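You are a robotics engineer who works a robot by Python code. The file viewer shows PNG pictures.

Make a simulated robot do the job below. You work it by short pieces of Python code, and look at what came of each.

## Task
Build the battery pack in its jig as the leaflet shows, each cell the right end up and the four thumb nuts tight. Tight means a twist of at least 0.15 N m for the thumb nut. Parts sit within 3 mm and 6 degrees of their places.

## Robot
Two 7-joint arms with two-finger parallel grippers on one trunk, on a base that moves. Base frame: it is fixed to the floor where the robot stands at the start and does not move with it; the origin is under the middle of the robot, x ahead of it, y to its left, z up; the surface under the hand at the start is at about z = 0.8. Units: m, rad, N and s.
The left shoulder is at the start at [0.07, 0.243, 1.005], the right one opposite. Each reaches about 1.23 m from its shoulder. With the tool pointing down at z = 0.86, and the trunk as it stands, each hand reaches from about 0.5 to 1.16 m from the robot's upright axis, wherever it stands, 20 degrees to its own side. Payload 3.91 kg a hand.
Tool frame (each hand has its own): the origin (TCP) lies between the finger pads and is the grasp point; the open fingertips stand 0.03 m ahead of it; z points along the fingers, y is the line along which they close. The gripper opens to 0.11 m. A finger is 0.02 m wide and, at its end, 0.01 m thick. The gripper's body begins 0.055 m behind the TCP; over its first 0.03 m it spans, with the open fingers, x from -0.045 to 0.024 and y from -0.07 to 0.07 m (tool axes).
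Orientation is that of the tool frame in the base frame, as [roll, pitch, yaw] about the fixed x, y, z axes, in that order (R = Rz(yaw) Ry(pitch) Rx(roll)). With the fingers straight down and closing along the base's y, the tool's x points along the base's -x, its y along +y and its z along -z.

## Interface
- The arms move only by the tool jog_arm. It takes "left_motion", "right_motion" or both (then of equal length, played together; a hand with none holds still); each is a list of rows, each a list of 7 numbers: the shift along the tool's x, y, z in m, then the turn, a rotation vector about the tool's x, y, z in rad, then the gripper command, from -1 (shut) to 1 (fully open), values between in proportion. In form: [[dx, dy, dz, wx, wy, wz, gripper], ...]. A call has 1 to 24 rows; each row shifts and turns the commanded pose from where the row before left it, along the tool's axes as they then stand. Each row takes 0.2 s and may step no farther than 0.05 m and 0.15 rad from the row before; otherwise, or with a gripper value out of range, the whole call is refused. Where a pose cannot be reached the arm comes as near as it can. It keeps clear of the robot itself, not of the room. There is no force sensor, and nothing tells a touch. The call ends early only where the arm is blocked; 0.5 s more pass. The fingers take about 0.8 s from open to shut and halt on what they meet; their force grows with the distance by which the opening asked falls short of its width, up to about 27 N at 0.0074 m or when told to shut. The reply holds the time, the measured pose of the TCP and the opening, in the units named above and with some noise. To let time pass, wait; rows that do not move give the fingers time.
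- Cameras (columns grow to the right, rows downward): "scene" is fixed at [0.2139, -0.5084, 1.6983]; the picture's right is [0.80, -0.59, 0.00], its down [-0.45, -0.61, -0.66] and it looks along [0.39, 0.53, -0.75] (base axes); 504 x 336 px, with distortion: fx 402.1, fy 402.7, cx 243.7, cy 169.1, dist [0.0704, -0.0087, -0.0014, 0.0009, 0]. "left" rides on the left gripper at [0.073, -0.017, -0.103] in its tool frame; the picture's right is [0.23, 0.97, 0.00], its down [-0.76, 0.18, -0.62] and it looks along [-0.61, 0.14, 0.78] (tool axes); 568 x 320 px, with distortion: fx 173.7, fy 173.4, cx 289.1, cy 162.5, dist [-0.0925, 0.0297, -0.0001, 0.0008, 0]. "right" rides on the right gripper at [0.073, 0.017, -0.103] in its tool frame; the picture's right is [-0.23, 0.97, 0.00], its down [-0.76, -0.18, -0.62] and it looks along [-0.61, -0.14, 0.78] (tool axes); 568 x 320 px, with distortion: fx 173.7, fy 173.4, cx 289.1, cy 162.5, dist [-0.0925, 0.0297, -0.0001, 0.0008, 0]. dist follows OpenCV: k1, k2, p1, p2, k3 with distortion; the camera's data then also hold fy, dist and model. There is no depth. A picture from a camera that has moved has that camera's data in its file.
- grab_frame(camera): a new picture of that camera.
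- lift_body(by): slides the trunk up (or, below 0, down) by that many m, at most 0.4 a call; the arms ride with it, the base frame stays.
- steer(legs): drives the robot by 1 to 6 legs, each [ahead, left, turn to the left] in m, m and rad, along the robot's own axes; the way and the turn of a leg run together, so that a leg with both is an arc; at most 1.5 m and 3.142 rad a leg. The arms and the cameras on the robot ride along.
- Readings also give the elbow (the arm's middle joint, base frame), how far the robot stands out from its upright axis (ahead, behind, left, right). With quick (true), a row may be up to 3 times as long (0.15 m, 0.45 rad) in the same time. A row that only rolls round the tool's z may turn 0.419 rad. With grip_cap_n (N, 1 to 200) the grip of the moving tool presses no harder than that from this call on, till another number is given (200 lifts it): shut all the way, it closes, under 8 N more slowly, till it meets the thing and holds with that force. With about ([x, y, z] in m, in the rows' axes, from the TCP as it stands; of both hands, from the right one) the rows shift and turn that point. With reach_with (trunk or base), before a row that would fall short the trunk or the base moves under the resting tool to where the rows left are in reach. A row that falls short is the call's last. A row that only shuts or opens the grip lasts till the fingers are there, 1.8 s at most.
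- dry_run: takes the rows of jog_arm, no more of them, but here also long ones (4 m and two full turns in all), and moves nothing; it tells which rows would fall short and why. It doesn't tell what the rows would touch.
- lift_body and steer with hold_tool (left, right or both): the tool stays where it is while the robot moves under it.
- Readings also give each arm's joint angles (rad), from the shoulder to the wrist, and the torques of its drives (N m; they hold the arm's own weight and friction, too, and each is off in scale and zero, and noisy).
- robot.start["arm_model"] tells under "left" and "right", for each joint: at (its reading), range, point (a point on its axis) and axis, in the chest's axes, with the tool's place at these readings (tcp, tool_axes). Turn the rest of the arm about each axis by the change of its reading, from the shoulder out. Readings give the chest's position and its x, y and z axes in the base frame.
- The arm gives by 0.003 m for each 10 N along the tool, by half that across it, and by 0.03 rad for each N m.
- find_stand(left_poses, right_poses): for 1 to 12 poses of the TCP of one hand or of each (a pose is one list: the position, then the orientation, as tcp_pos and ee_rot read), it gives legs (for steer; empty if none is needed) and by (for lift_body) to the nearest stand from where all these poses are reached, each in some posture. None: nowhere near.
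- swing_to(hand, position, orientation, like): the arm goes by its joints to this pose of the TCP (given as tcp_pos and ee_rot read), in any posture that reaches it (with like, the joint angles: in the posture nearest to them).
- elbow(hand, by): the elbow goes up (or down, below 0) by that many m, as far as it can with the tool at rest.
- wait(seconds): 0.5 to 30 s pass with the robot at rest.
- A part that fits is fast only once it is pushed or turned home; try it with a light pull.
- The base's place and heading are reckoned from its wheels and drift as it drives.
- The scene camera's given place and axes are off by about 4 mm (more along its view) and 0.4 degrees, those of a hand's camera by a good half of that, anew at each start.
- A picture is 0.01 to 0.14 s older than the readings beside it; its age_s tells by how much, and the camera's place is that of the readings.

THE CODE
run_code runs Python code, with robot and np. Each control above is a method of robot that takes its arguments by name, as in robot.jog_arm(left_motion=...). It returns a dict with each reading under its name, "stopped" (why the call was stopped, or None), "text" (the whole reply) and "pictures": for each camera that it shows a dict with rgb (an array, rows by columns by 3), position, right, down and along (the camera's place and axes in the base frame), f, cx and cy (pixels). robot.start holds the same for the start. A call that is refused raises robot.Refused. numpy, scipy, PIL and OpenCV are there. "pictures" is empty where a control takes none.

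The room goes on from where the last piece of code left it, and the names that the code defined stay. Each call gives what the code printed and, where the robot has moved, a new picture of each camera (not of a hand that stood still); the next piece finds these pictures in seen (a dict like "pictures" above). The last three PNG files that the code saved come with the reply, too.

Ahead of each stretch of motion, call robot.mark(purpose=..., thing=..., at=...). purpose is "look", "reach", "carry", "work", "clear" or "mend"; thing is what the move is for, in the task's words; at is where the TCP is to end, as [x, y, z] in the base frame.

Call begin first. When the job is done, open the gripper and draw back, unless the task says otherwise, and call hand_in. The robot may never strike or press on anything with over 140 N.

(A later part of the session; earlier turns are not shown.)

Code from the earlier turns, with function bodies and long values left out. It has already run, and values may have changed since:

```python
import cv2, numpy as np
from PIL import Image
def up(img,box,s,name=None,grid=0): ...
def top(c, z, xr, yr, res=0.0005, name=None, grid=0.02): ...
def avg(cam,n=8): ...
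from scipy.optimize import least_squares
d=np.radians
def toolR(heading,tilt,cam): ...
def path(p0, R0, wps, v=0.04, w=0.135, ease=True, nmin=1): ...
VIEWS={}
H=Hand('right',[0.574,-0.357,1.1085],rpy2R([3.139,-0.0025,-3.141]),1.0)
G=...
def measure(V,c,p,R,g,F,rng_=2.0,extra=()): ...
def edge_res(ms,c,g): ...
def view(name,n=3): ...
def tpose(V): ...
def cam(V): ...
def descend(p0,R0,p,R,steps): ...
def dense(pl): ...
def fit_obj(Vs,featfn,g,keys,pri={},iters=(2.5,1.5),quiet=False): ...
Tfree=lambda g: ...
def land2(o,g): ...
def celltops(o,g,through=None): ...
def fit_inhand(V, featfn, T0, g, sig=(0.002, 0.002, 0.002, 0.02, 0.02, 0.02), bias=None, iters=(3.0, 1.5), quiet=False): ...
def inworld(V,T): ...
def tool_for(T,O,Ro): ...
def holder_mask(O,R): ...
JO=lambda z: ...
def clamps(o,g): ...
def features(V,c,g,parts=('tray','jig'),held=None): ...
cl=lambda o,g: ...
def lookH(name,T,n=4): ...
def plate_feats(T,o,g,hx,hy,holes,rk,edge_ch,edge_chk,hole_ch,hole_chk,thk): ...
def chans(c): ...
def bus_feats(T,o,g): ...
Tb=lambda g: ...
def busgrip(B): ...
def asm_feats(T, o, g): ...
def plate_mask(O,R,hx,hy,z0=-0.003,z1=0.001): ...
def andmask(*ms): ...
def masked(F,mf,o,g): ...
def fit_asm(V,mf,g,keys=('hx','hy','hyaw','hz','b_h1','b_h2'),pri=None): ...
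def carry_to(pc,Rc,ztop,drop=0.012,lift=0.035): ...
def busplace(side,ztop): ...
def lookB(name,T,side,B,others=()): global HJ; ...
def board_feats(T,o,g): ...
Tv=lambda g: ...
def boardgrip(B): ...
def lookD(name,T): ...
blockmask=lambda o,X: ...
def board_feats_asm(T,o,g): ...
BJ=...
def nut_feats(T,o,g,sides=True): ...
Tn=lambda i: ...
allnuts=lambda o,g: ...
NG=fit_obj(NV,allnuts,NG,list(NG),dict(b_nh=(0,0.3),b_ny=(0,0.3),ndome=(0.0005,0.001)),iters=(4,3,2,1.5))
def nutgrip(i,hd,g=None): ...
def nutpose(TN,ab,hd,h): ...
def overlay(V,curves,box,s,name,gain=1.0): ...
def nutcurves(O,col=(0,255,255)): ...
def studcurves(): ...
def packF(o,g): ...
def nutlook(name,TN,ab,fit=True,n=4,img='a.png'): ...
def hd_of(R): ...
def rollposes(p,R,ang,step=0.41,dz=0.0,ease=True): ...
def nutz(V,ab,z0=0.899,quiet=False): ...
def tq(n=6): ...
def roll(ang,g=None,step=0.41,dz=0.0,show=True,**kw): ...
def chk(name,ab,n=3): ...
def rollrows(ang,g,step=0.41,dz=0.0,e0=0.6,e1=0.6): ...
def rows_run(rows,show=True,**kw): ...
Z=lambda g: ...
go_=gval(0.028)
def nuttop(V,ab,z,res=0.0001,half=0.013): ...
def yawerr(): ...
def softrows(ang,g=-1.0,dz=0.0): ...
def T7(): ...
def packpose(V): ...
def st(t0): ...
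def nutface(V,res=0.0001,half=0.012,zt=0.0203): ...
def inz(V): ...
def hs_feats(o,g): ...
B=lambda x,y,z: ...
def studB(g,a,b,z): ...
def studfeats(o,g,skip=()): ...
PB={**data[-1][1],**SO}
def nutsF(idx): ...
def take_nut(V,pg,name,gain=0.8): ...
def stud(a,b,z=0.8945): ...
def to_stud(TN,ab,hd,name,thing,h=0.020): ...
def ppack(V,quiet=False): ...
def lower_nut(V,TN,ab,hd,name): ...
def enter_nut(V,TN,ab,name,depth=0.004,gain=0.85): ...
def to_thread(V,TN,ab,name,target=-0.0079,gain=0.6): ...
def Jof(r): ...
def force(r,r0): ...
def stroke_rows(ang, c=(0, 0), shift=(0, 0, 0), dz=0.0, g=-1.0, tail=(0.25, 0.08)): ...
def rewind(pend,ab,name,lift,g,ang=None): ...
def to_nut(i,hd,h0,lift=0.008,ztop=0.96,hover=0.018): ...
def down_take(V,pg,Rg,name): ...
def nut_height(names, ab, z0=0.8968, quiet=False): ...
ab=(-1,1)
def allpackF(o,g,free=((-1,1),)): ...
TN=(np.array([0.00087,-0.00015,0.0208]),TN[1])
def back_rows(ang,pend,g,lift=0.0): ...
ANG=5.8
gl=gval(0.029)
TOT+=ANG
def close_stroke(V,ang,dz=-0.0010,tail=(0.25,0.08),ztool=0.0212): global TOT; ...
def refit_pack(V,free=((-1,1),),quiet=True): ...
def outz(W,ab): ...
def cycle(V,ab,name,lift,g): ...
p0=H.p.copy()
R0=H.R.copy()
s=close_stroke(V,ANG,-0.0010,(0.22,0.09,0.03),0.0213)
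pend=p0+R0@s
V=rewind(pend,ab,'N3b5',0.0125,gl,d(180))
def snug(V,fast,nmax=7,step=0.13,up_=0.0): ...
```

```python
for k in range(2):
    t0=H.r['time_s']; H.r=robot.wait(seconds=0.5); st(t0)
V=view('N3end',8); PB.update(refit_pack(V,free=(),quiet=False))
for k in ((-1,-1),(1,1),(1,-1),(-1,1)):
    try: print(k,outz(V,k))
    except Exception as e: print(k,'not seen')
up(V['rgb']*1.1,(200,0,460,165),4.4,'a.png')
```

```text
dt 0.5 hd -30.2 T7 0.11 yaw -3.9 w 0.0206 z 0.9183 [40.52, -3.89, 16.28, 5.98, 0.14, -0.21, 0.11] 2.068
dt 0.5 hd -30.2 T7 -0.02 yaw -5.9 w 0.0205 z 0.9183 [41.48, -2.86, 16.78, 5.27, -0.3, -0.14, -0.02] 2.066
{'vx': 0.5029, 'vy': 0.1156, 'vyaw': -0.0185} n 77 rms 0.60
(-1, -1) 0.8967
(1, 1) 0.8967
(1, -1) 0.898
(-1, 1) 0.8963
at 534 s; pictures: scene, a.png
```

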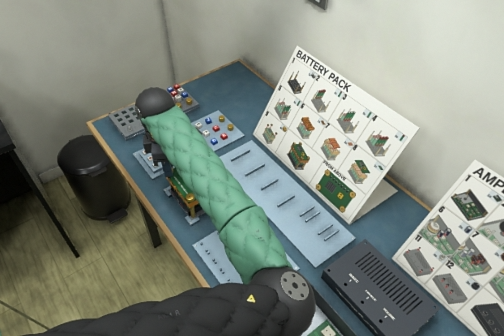

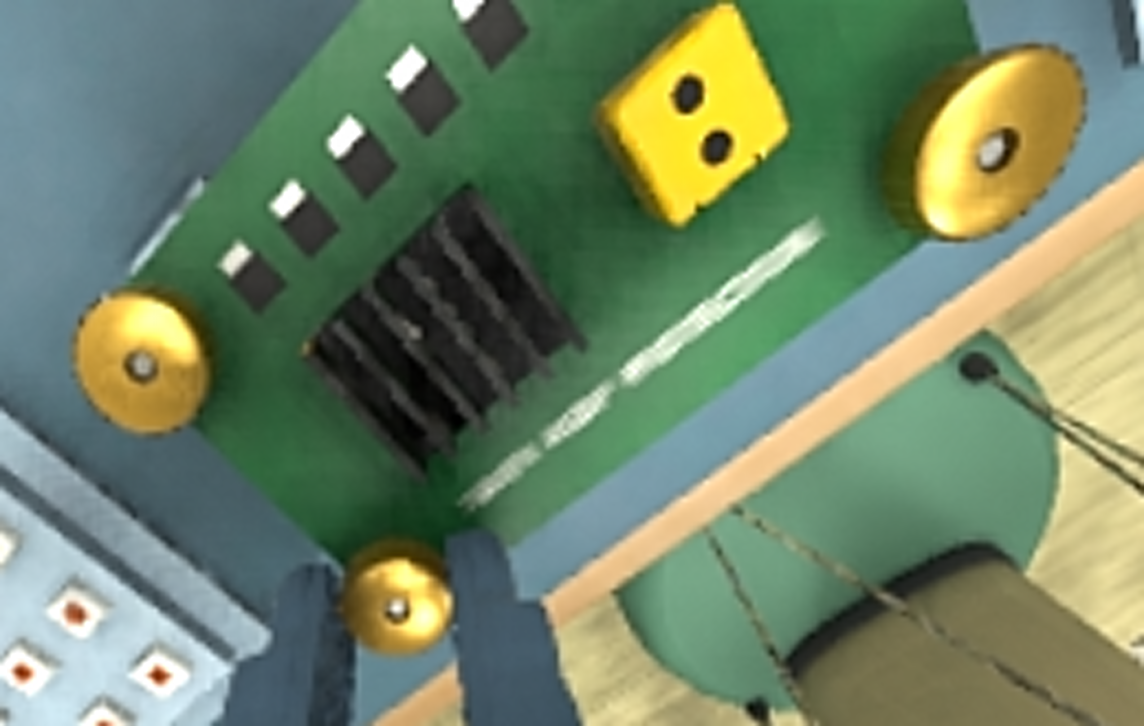

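```python
ab=(-1,-1); E=np.array([-0.0028,0.0007,-0.0018])
pt_=stud(*ab,0.9182); pc=pt_-E; h0=hd_of(H.R); hd=88
Rm=lambda t:toolR(d(h0+t*(hd-h0)),0,1)
top_=0.942-E[2]
pl=[(H.p+[0,0,0.014],H.R)]
pl+=path(pl[0][0],H.R,[(np.r_[0.85*H.p[:2]+0.15*pc[:2],top_],Rm(0.18)),(np.r_[0.12*H.p[:2]+0.88*pc[:2],top_],Rm(0.82)),(pc+[0,0,0.017],Rm(1))],0.04,0.147,False,1)
pl+=descend(*pl[-1],pc,Rm(1),[0.008,0.006,0.003])
print(len(pl)); print(np.array([np.r_[a+E,hd_of(b)] for a,b in pl]).round(3)); t=H.dry(pl); print(t); assert 'every row' in t
robot.mark(purpose='clear',thing='thumb nut 4',at=list(H.p+[0,0,0.02]))
H.grip(go_,show=False)
robot.mark(purpose='reach',thing='thumb nut 1',at=list(pt_))
H.run(pl,go_)
V=view('N0re',4); PB.update(refit_pack(V,free=())); print(outz(V,ab),tpose(V)[0].round(4))
T=fit_inhand(V,lambda T,o,g:nut_feats(T,o,g)[1:],(np.array([0,0,tpose(V)[0][2]-0.8968]),TN[1]),NG,sig=(0.001,0.002,0.0005,0.002,0.002,0.001),quiet=True); V['c']=T[0]; print('nut in tool',(T[0]*1e3).round(2))
up(V['rgb']*1.1,(204,80,364,200),6,'a.png')
```

```text
19
[[ 4.7400e-01  1.7300e-01  9.3200e-01 -3.0248e+01]
 [ 4.7400e-01  1.6700e-01  9.3700e-01 -2.2365e+01]
 [ 4.7400e-01  1.6100e-01  9.4100e-01 -1.4482e+01]
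 [ 4.7400e-01  1.5400e-01  9.4200e-01 -6.5990e+00]
 [ 4.7400e-01  1.4600e-01  9.4200e-01  1.2840e+00]
 [ 4.7400e-01  1.3700e-01  9.4200e-01  9.1670e+00]
 [ 4.7400e-01  1.2800e-01  9.4200e-01  1.7051e+01]
 [ 4.7300e-01  1.1900e-01  9.4200e-01  2.4934e+01]
 [ 4.7300e-01  1.0900e-01  9.4200e-01  3.2817e+01]
 [ 4.7300e-01  1.0000e-01  9.4200e-01  4.0700e+01]
 [ 4.7300e-01  9.2000e-02  9.4200e-01  4.8584e+01]
 [ 4.7300e-01  8.4000e-02  9.4200e-01  5.6467e+01]
 [ 4.7300e-01  7.7000e-02  9.4200e-01  6.4350e+01]
 [ 4.7200e-01  7.1000e-02  9.4100e-01  7.2233e+01]
 [ 4.7200e-01  6.6000e-02  9.3900e-01  8.0117e+01]
 [ 4.7200e-01  6.2000e-02  9.3500e-01  8.8000e+01]
 [ 4.7200e-01  6.2000e-02  9.2700e-01  8.8000e+01]
 [ 4.7200e-01  6.2000e-02  9.2100e-01  8.8000e+01]
 [ 4.7200e-01  6.2000e-02  9.1800e-01  8.8000e+01]]
every row is in reach
t 538.8 cmd [0.4751 0.0608 0.92  ] err mm [-2.5 -0.  -3.4] mrad [-1. -6.  6.] w 0.0275 q [1.31, 0.44, -1.62, 1.98, -1.87, 1.52, 0.02] elb z 1.1489
0.8969 [0.4726 0.0607 0.9172]
nut in tool [ 0.76 -0.09 20.55]
at 539 s; pictures: scene, right, a.png
```

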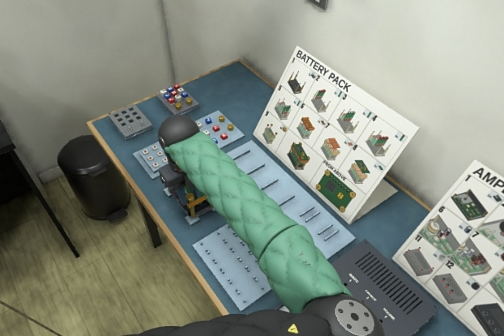

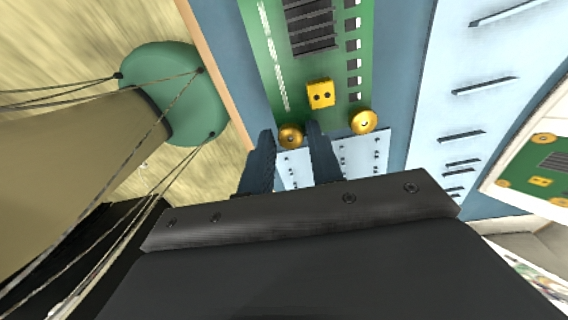

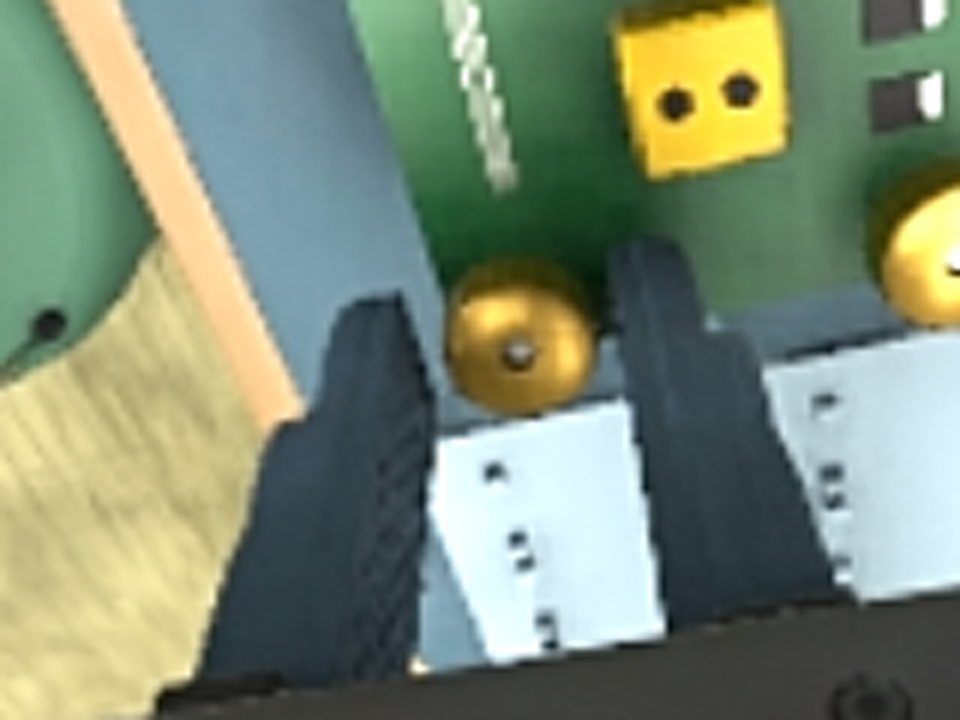

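```python
robot.mark(purpose='work',thing='thumb nut 1',at=list(pt_))
snug(V,d(104),nmax=6)
print(H.r['right_elbow'])
```

```text
dt 0.8 hd 88.0 T7 -0.06 yaw -6.1 w 0.0207 z 0.9168 [43.92, 0.96, 19.51, 3.22, -0.16, 0.03, -0.06] 0.019
dt 1.9 hd -16.0 T7 -0.19 yaw -5.3 w 0.0209 z 0.9175 [41.52, 3.34, 16.91, 5.49, 0.1, 0.86, -0.19] 1.775
dt 0.6 hd -23.4 T7 -0.13 yaw -5.2 w 0.0205 z 0.9175 [39.68, 2.94, 15.85, 5.12, 0.17, 0.81, -0.13] 1.895
dt 0.7 hd -30.9 T7 -0.15 yaw 1.7 w 0.0199 z 0.9181 [39.86, 2.18, 16.76, 6.67, 0.21, 0.41, -0.15] 2.028
dt 0.6 hd -38.3 T7 0.14 yaw -14.3 w 0.0199 z 0.9180 [39.15, 1.21, 16.3, 5.67, 0.06, 0.3, 0.14] 2.142
dt 0.6 hd -45.8 T7 -0.05 yaw -12.2 w 0.0203 z 0.9179 [40.01, -0.6, 16.66, 7.05, 0.4, -0.26, -0.05] 2.267
dt 0.6 hd -53.2 T7 -0.14 yaw -6.3 w 0.0207 z 0.9179 [40.2, -0.4, 17.19, 6.65, 0.11, -0.58, -0.14] 2.396
climbed a ridge
[0.3781, -0.4263, 1.0455]
at 545 s; pictures: scene, right
```

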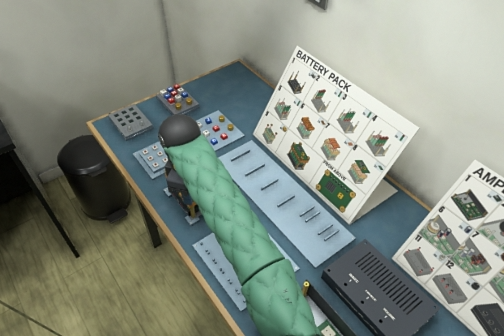

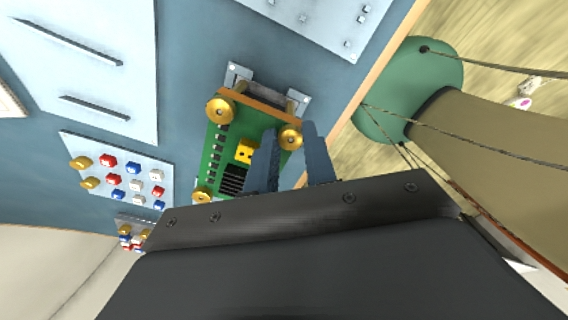

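```python
pe=H.p+[-0.01,-0.03,0.15]
robot.mark(purpose='clear',thing='battery pack',at=list(pe))
H.grip(go_,show=False)
h0=hd_of(H.R); Re=toolR(d(h0+35),0,1)
pl=[(H.p+[0,0,0.015],H.R)]; pl+=path(pl[0][0],H.R,[(H.p+[0,0,0.045],toolR(d(h0+6),0,1)),(pe,Re)],0.035,0.14,True,1)
gs=[go_,go_]+[1.0]*(len(pl)-2)
print(H.dry(pl)); H.run(pl,gs=gs)
V=view('final',8); sc=avg('scene',8)
up(V['rgb'],(170,40,370,190),5.5,'a.png'); up(sc['rgb'],(90,60,400,336),3.6,'b.png')
```

```text
every row is in reach
t 547.1 cmd [0.4651 0.0312 1.0695] err mm [-3.9  0.7 -2.3] mrad [-3. -5.  5.] w 0.1103 q [1.35, 0.48, -1.38, 2.09, -1.72, 1.74, 1.89] elb z 1.1839
at 547 s; pictures: scene, right, a.png, b.png
```

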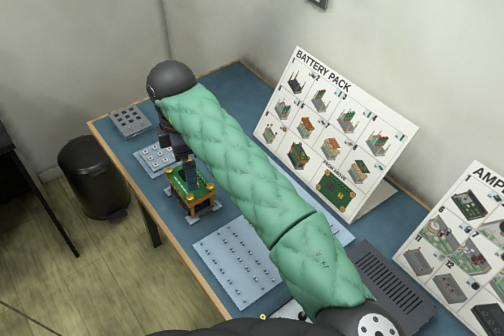

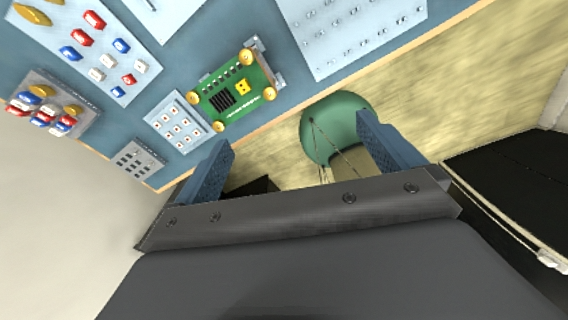

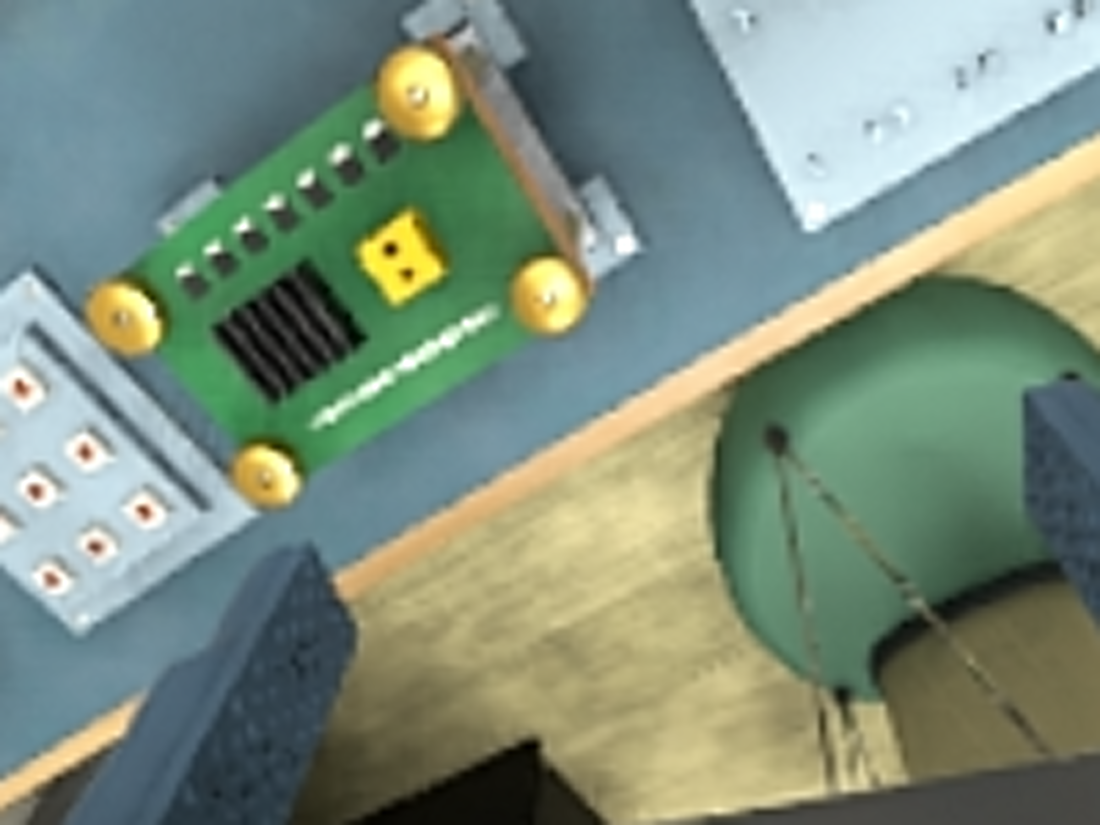

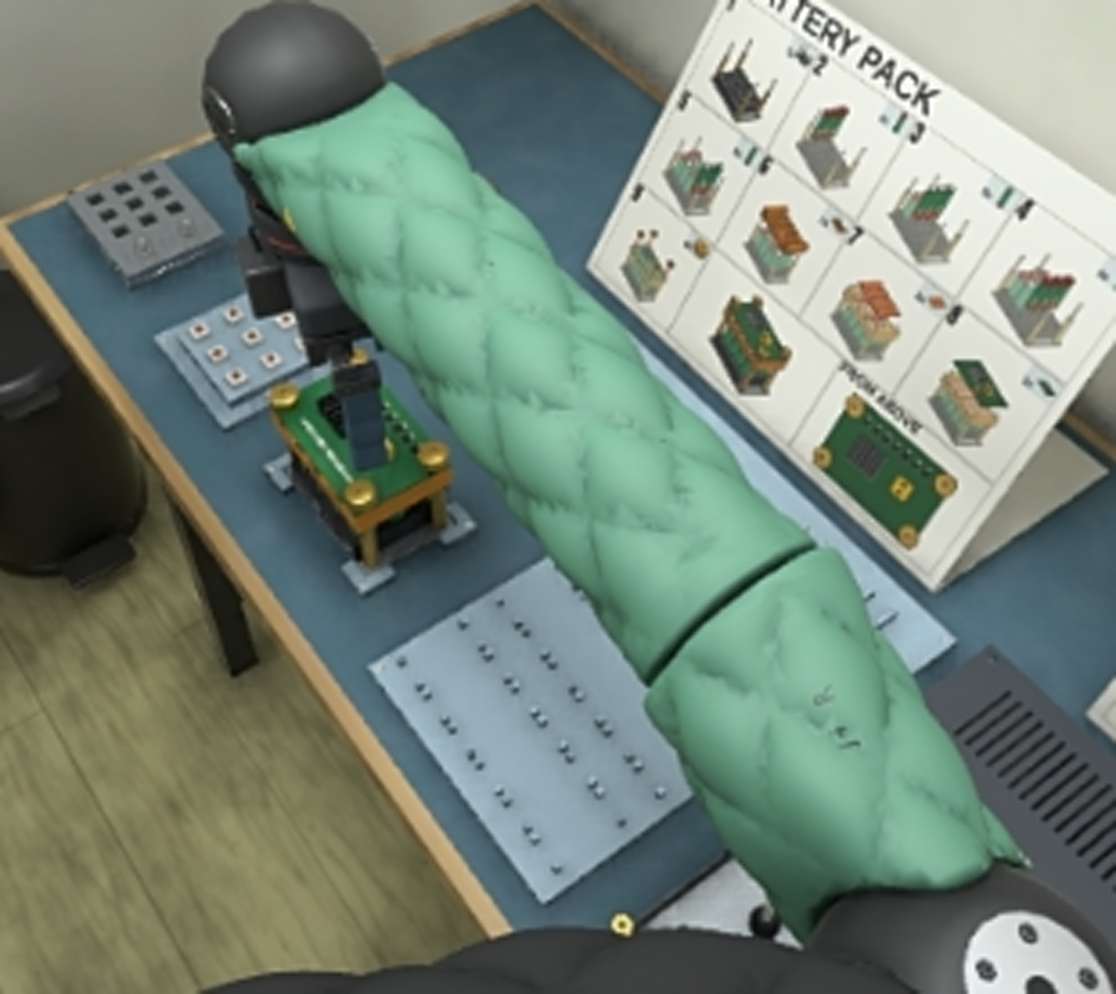

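```python
PB.update(refit_pack(V,free=(),quiet=False)); print('shift mm',round((PB['vx']-BJ['vx'])*1e3,1),round((PB['vy']-BJ['vy'])*1e3,1),'yaw deg',round(np.degrees(PB['vyaw']),2))
g=dict(PB); g.update(NG); g=fit_obj([V,VIEWS['N0re']],lambda o,g:board_feats_asm(Tv,o,g),g,['vx','vy','vz','vyaw'],dict(vz=(BJ['vz'],0.003)))
print('board z now/then',round(g['vz'],4),round(BJ['vz'],4),'nut tops',[outz(V,k) for k in ((-1,-1),(1,1),(1,-1),(-1,1))])
s0=robot.start['pictures']['scene']['rgb']
Image.fromarray(np.hstack([up(s0,(60,40,504,336),1.6),up(sc['rgb'],(60,40,504,336),1.6)])).save('a.png')
for nm in ('N2pre','N3pre'):
    top(cam(VIEWS[nm]),0.80,(0.40,0.66),(-0.34,-0.20),0.0005,('b' if nm=='N2pre' else 'c')+'.png',0.04)
```

```text
{'vx': 0.5029, 'vy': 0.1162, 'vyaw': -0.0185} n 148 rms 0.65
shift mm -1.0 0.2 yaw deg -1.06
{'vx': 0.5034, 'vy': 0.1159, 'vz': 0.8841, 'vyaw': -0.0207} n 79 rms 0.66
board z now/then 0.8841 0.8839 nut tops [0.8972, 0.8975, 0.897, 0.8969]
at 547 s; pictures: a.png, b.png, c.png
```

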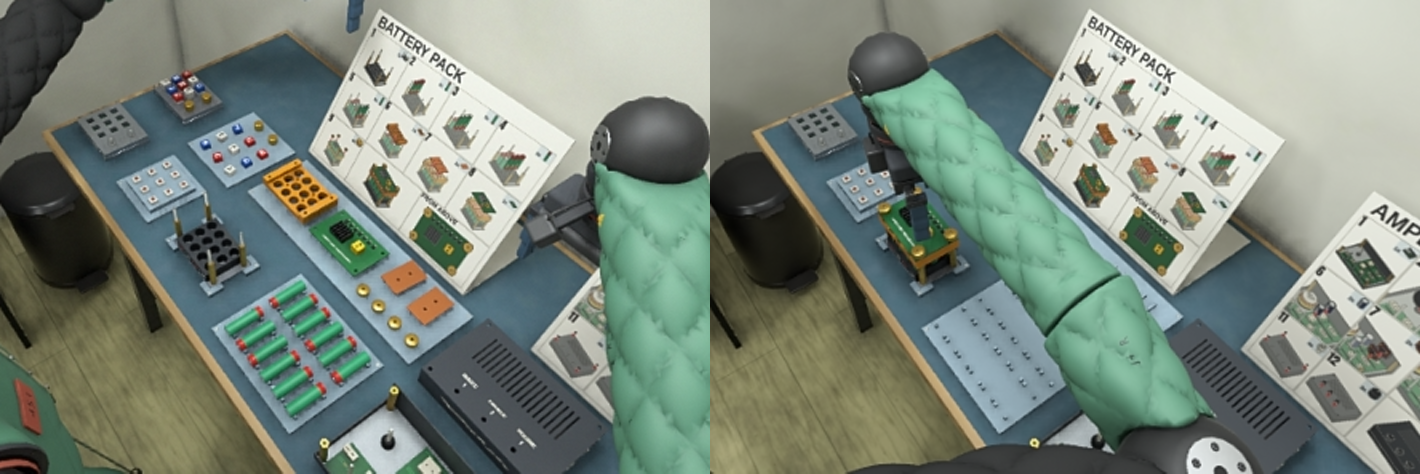

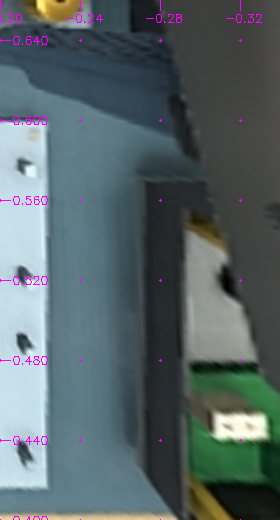

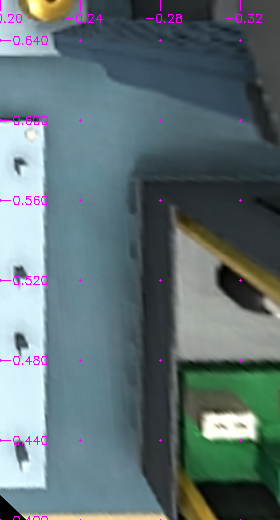

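Request:
hand_in()

```text
Handed in.
```

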